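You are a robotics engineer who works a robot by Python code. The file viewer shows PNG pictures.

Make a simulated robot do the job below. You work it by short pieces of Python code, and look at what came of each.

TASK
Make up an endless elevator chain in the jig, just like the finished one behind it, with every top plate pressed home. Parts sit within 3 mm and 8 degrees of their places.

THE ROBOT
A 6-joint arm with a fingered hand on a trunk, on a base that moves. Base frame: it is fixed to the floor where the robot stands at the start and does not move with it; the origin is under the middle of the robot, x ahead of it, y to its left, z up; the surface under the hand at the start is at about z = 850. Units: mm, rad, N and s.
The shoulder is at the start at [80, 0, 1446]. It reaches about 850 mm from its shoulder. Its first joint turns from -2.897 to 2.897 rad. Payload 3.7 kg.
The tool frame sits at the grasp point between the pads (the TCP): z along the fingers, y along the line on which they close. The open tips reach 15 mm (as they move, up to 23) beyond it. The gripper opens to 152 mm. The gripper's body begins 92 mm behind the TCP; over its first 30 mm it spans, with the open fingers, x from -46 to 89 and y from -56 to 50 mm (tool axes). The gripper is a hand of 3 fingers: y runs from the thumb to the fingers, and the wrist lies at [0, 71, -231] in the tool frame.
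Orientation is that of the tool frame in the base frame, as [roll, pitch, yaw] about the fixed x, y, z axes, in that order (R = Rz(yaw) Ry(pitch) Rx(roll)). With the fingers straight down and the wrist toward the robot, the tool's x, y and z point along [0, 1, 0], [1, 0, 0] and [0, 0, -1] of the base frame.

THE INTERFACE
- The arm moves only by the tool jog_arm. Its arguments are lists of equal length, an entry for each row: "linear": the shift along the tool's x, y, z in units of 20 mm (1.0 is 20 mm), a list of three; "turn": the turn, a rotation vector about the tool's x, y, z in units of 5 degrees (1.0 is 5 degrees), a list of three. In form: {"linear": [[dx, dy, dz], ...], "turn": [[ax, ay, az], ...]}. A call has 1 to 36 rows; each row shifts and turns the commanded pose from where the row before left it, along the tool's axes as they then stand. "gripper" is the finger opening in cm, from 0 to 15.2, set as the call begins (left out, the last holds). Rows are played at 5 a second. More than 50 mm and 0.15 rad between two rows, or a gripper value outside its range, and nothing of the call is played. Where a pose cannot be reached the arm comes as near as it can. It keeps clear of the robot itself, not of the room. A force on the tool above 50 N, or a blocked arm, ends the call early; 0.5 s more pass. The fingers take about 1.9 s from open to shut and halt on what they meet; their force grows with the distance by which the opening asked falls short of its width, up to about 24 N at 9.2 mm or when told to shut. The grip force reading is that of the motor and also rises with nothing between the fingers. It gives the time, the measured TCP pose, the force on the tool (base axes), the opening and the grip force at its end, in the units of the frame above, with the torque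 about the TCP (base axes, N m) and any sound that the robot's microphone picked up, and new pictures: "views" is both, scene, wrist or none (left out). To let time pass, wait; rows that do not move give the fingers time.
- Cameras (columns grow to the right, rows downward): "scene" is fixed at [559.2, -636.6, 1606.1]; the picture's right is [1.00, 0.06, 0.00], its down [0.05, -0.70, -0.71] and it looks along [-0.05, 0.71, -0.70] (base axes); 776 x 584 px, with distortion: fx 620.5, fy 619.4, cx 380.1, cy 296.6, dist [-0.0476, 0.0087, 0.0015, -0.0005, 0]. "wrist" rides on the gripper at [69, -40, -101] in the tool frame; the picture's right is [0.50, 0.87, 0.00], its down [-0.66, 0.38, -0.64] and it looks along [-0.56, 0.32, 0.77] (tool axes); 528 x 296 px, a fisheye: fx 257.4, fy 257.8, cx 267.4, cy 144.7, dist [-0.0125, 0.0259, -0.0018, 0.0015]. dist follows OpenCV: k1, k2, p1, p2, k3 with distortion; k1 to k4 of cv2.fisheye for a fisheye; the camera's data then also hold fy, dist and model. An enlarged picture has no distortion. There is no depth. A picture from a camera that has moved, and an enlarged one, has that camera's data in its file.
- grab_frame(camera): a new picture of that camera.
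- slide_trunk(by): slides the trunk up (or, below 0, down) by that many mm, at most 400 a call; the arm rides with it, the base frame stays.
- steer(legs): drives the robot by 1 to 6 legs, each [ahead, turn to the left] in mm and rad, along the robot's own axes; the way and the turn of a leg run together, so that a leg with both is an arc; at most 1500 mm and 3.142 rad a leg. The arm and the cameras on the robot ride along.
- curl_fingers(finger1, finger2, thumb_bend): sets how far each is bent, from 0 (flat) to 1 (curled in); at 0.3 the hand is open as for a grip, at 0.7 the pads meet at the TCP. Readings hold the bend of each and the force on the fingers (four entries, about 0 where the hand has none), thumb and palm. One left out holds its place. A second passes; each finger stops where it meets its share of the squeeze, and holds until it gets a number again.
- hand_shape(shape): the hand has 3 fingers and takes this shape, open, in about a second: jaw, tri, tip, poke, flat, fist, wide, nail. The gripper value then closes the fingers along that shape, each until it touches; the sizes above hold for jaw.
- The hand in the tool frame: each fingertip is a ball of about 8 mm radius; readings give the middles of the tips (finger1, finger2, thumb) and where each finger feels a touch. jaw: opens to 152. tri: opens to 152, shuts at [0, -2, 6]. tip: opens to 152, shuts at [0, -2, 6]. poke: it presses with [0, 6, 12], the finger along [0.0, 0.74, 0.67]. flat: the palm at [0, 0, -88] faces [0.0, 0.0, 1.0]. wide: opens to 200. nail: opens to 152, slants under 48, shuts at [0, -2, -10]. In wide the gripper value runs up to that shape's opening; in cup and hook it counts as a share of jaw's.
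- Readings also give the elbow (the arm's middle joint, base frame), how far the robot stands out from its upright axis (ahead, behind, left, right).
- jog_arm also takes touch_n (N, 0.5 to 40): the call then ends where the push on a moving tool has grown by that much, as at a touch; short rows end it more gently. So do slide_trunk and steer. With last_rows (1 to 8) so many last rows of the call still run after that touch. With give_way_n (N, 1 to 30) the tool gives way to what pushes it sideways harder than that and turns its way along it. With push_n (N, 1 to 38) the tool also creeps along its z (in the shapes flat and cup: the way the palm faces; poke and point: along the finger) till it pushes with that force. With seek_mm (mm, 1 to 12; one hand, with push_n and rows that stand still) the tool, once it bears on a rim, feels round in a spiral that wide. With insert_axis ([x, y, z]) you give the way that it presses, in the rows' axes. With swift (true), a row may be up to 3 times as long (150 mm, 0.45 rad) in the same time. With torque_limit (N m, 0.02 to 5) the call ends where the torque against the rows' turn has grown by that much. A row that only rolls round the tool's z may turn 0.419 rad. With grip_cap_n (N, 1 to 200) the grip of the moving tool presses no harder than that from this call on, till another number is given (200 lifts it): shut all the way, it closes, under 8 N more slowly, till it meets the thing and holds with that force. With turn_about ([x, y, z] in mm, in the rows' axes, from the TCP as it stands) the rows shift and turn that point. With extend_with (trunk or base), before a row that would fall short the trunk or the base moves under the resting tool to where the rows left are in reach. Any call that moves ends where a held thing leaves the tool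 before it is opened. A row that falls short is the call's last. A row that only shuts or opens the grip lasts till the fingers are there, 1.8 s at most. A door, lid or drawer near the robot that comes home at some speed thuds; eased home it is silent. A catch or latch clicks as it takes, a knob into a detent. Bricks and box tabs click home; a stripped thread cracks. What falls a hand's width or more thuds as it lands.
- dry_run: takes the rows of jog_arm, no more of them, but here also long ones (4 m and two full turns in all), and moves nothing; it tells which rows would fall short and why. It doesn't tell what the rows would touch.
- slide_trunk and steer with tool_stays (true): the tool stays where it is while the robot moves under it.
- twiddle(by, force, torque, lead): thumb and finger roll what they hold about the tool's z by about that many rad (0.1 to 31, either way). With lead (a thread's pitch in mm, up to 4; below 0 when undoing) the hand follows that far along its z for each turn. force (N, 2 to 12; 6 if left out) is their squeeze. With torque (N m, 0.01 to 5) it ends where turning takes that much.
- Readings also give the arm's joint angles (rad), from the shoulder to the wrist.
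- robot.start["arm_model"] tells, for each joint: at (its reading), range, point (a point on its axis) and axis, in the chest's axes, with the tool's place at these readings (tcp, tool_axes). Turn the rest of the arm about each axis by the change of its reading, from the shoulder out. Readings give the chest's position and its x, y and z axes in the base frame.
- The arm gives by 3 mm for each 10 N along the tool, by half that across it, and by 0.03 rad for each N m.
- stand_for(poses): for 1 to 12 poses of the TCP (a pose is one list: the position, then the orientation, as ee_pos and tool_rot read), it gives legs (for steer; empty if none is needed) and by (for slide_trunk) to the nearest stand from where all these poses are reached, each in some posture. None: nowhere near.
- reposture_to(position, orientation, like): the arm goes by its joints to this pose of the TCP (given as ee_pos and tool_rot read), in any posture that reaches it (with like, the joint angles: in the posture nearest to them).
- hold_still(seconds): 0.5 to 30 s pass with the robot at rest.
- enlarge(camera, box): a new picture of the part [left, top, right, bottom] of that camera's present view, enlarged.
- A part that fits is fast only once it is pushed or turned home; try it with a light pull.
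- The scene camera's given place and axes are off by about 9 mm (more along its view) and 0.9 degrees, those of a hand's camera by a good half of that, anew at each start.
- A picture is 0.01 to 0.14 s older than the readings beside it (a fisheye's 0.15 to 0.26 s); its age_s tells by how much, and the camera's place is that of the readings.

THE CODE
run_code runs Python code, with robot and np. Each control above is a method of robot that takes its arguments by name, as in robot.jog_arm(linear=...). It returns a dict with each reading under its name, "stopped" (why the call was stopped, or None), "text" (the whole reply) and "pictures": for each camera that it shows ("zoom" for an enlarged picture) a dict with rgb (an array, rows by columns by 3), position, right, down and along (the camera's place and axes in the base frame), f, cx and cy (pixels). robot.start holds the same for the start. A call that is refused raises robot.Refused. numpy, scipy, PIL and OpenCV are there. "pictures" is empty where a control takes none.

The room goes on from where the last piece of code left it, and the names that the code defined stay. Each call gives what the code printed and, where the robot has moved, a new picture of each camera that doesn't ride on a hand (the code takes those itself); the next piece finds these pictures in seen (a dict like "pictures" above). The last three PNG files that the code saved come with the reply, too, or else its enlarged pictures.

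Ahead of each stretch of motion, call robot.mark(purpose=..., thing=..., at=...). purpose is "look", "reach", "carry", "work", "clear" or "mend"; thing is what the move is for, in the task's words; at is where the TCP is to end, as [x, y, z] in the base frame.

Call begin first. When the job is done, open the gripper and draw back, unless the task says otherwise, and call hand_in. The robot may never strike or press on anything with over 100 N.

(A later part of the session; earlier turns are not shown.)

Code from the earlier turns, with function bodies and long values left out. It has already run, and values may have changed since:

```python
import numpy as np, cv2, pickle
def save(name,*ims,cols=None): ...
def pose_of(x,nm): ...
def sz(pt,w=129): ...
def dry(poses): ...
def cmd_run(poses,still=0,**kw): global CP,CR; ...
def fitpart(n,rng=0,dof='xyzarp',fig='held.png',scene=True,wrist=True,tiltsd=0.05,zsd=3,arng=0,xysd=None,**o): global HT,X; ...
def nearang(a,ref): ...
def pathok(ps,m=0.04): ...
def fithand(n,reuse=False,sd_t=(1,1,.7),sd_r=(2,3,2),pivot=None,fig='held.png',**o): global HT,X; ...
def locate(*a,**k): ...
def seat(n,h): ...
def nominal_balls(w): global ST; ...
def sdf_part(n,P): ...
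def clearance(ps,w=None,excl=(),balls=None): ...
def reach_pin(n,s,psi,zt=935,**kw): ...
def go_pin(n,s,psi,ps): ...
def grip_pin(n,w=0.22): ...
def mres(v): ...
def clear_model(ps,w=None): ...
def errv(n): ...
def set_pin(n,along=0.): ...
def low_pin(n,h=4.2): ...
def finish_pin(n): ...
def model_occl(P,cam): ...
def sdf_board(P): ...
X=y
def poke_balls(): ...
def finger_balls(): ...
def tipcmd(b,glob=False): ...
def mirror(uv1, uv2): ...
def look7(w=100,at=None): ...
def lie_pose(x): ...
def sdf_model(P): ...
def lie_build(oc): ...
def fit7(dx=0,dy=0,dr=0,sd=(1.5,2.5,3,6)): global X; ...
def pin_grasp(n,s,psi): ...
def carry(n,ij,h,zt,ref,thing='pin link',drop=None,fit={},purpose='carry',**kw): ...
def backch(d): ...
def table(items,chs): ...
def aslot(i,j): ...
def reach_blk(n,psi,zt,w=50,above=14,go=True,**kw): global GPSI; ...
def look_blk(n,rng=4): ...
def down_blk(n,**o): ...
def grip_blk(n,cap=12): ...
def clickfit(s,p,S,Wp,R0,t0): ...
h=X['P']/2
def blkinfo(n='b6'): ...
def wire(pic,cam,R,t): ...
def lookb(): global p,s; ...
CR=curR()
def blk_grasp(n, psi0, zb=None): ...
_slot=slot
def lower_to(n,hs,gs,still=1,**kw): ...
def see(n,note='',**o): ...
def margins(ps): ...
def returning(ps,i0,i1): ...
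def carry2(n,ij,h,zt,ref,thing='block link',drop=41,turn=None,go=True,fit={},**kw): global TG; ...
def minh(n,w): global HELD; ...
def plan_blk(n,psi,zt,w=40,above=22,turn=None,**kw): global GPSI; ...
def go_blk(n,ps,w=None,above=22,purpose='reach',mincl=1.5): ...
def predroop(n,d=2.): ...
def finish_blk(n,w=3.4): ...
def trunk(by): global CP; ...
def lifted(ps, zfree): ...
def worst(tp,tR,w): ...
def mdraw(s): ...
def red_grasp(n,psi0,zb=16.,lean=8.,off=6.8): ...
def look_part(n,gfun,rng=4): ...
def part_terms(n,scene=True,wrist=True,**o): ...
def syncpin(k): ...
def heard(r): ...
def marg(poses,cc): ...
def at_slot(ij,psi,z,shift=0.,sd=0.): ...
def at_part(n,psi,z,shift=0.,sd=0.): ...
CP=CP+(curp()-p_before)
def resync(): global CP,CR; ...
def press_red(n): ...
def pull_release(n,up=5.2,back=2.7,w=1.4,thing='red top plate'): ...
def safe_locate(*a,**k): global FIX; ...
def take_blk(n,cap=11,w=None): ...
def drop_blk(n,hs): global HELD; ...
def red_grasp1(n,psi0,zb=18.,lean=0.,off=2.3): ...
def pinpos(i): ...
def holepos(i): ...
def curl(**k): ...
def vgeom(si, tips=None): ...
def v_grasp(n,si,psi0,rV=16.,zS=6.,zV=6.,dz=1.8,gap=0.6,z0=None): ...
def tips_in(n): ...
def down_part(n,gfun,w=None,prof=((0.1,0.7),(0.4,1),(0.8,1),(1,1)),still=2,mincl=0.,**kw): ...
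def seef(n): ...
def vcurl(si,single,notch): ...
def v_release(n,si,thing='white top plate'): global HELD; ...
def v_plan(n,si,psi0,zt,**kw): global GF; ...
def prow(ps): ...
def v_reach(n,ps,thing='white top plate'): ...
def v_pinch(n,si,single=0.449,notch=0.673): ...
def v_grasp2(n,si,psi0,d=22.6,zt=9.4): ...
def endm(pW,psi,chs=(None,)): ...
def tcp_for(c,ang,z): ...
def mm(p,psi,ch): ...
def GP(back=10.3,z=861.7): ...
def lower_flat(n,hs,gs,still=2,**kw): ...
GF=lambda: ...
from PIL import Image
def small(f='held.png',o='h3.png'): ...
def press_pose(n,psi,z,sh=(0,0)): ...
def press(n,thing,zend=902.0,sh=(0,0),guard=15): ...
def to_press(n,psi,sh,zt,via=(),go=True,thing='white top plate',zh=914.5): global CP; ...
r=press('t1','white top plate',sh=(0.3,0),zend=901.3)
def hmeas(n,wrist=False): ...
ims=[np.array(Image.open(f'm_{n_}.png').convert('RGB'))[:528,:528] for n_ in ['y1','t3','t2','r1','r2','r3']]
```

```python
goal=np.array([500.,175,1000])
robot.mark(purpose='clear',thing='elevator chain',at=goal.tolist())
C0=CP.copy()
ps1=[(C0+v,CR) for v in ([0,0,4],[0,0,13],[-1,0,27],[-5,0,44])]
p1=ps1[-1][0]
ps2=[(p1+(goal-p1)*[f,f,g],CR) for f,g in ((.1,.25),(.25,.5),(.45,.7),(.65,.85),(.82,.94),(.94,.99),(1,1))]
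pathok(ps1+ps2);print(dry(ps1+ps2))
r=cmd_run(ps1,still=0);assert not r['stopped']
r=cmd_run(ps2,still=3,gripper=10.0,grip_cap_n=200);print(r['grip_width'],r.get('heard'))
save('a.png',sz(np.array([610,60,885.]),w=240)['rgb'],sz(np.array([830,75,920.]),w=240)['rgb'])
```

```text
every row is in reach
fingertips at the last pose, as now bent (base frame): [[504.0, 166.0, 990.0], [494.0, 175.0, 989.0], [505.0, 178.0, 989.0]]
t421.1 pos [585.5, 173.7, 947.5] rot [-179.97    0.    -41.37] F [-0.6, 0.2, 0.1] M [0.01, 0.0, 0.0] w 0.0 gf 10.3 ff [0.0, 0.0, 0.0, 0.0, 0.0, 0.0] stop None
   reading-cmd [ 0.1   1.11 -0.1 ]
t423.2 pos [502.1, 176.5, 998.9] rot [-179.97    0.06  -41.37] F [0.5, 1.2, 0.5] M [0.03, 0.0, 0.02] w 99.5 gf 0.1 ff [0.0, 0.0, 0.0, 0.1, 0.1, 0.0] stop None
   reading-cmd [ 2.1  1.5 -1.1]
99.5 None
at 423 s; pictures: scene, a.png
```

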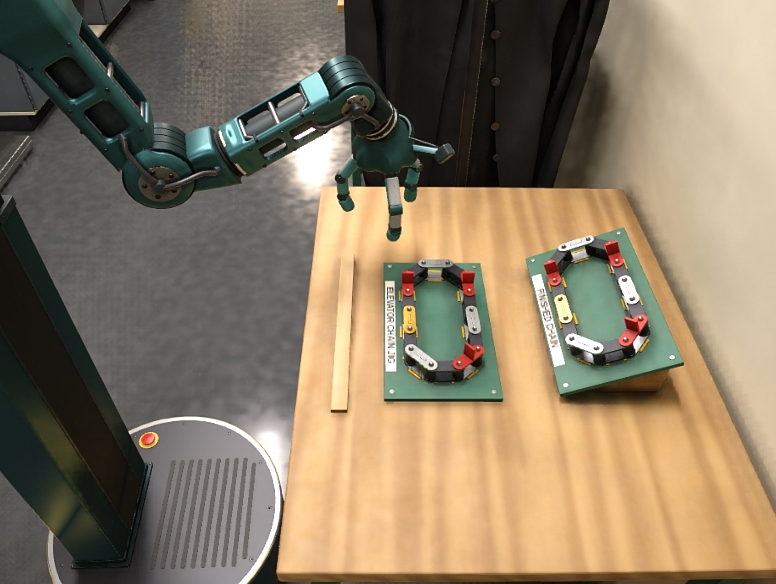

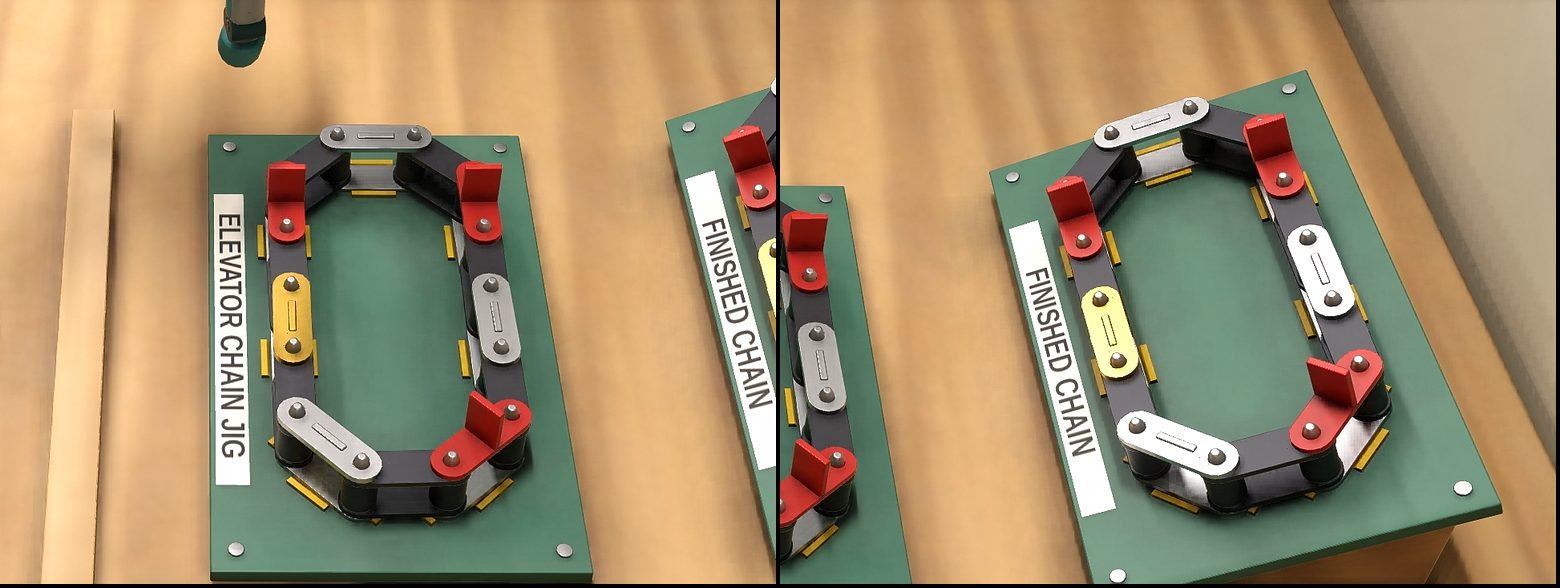

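```python
hmeas('t1')
for k,n_ in enumerate(['r3','y1','t3','r2','t2','r1','t1']):
    X[n_+'z']=X['jz']+29.9;X[n_+'r']=X[n_+'p']=0.
    fitpart(n_,dof='xya',wrist=False,fig=None)
    c,a=_slot(2*k,2*k+1)
    print('  >> K%d'%k,n_,'off %.2f mm'%np.hypot(X[n_+'x']-c[0],X[n_+'y']-c[1]),'yaw %.2f'%np.degrees(nearang(X[n_+'a'],a)-a))
save('a.png',sz(np.array([603,174,885.]),w=110)['rgb'],sz(np.array([615,-35,880.]),w=130)['rgb'])
```

```text
fit n 64 inl 1.00 med 0.40 [0.4]
  t1 moved [ 0.   0.  -0.2] dyaw 0.00 | pos [603.17 173.79 885.7 ] yaw 3.91 roll 0.00 pitch -0.01 sd [0.05 0.17]
  == t1 ends [29.7  29.71]
  fit n 79 inl 0.96 med 0.23 [0.23]
  r3 moved [-0.12 -0.07  0.  ] dyaw 0.47 | pos [556.54 120.   885.9 ] yaw -86.33 roll 0.00 pitch 0.00 sd [0.02 0.03 0.12]
  >> K0 r3 off 0.48 mm yaw -0.23
  fit n 54 inl 1.00 med 0.26 [0.26]
  y1 moved [-0.02  0.14  0.  ] dyaw -0.47 | pos [562.82  36.98 885.9 ] yaw -86.83 roll 0.00 pitch 0.00 sd [0.02 0.04 0.09]
  >> K1 y1 off 0.45 mm yaw -0.73
  fit n 69 inl 1.00 med 0.18 [0.18]
  t3 moved [ 0.14 -0.06  0.  ] dyaw -0.49 | pos [582.71 -39.11 885.9 ] yaw -42.86 roll 0.00 pitch 0.00 sd [0.02 0.02 0.05]
  >> K2 t3 off 0.32 mm yaw -1.77
  fit n 99 inl 0.90 med 0.34 [0.34]
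  r2 moved [-0.04  0.22  0.  ] dyaw 0.12 | pos [653.93 -33.72 885.9 ] yaw 45.97 roll 0.00 pitch 0.00 sd [0.03 0.03 0.12]
  >> K3 r2 off 0.62 mm yaw -2.93
  fit n 50 inl 1.00 med 0.12 [0.12]
  t2 moved [-0.09  0.01  0.  ] dyaw -0.30 | pos [663.29  43.63 885.9 ] yaw -85.12 roll 0.00 pitch 0.00 sd [0.01 0.02 0.04]
  >> K4 t2 off 0.53 mm yaw 0.98
  fit n 71 inl 0.99 med 0.18 [0.18]
  r1 moved [-0.31  0.48  0.  ] dyaw 0.37 | pos [657.56 127.58 885.9 ] yaw 95.05 roll 0.00 pitch 0.00 sd [0.01 0.03 0.07]
  >> K5 r1 off 0.41 mm yaw 1.15
  fit n 68 inl 1.00 med 0.34 [0.34]
  t1 moved [ 0.15 -0.21  0.  ] dyaw 0.20 | pos [603.32 173.58 885.9 ] yaw 4.11 roll 0.00 pitch 0.00 sd [0.06 0.04 0.16]
  >> K6 t1 off 0.60 mm yaw 0.20
at 423 s; pictures: m_t1.png, a.png
```

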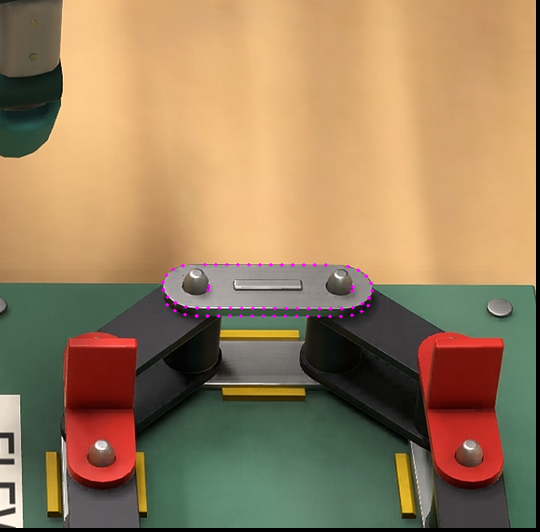

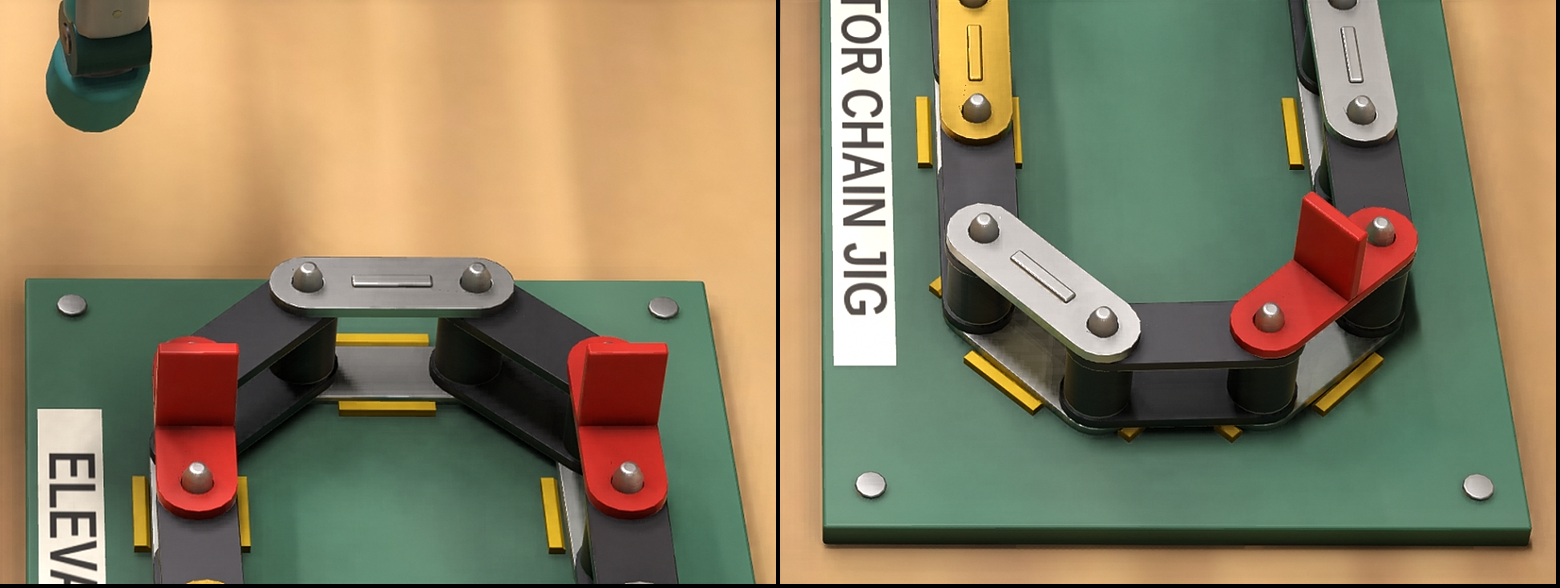

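Request:
hand_in()

```text
Handed in.
```

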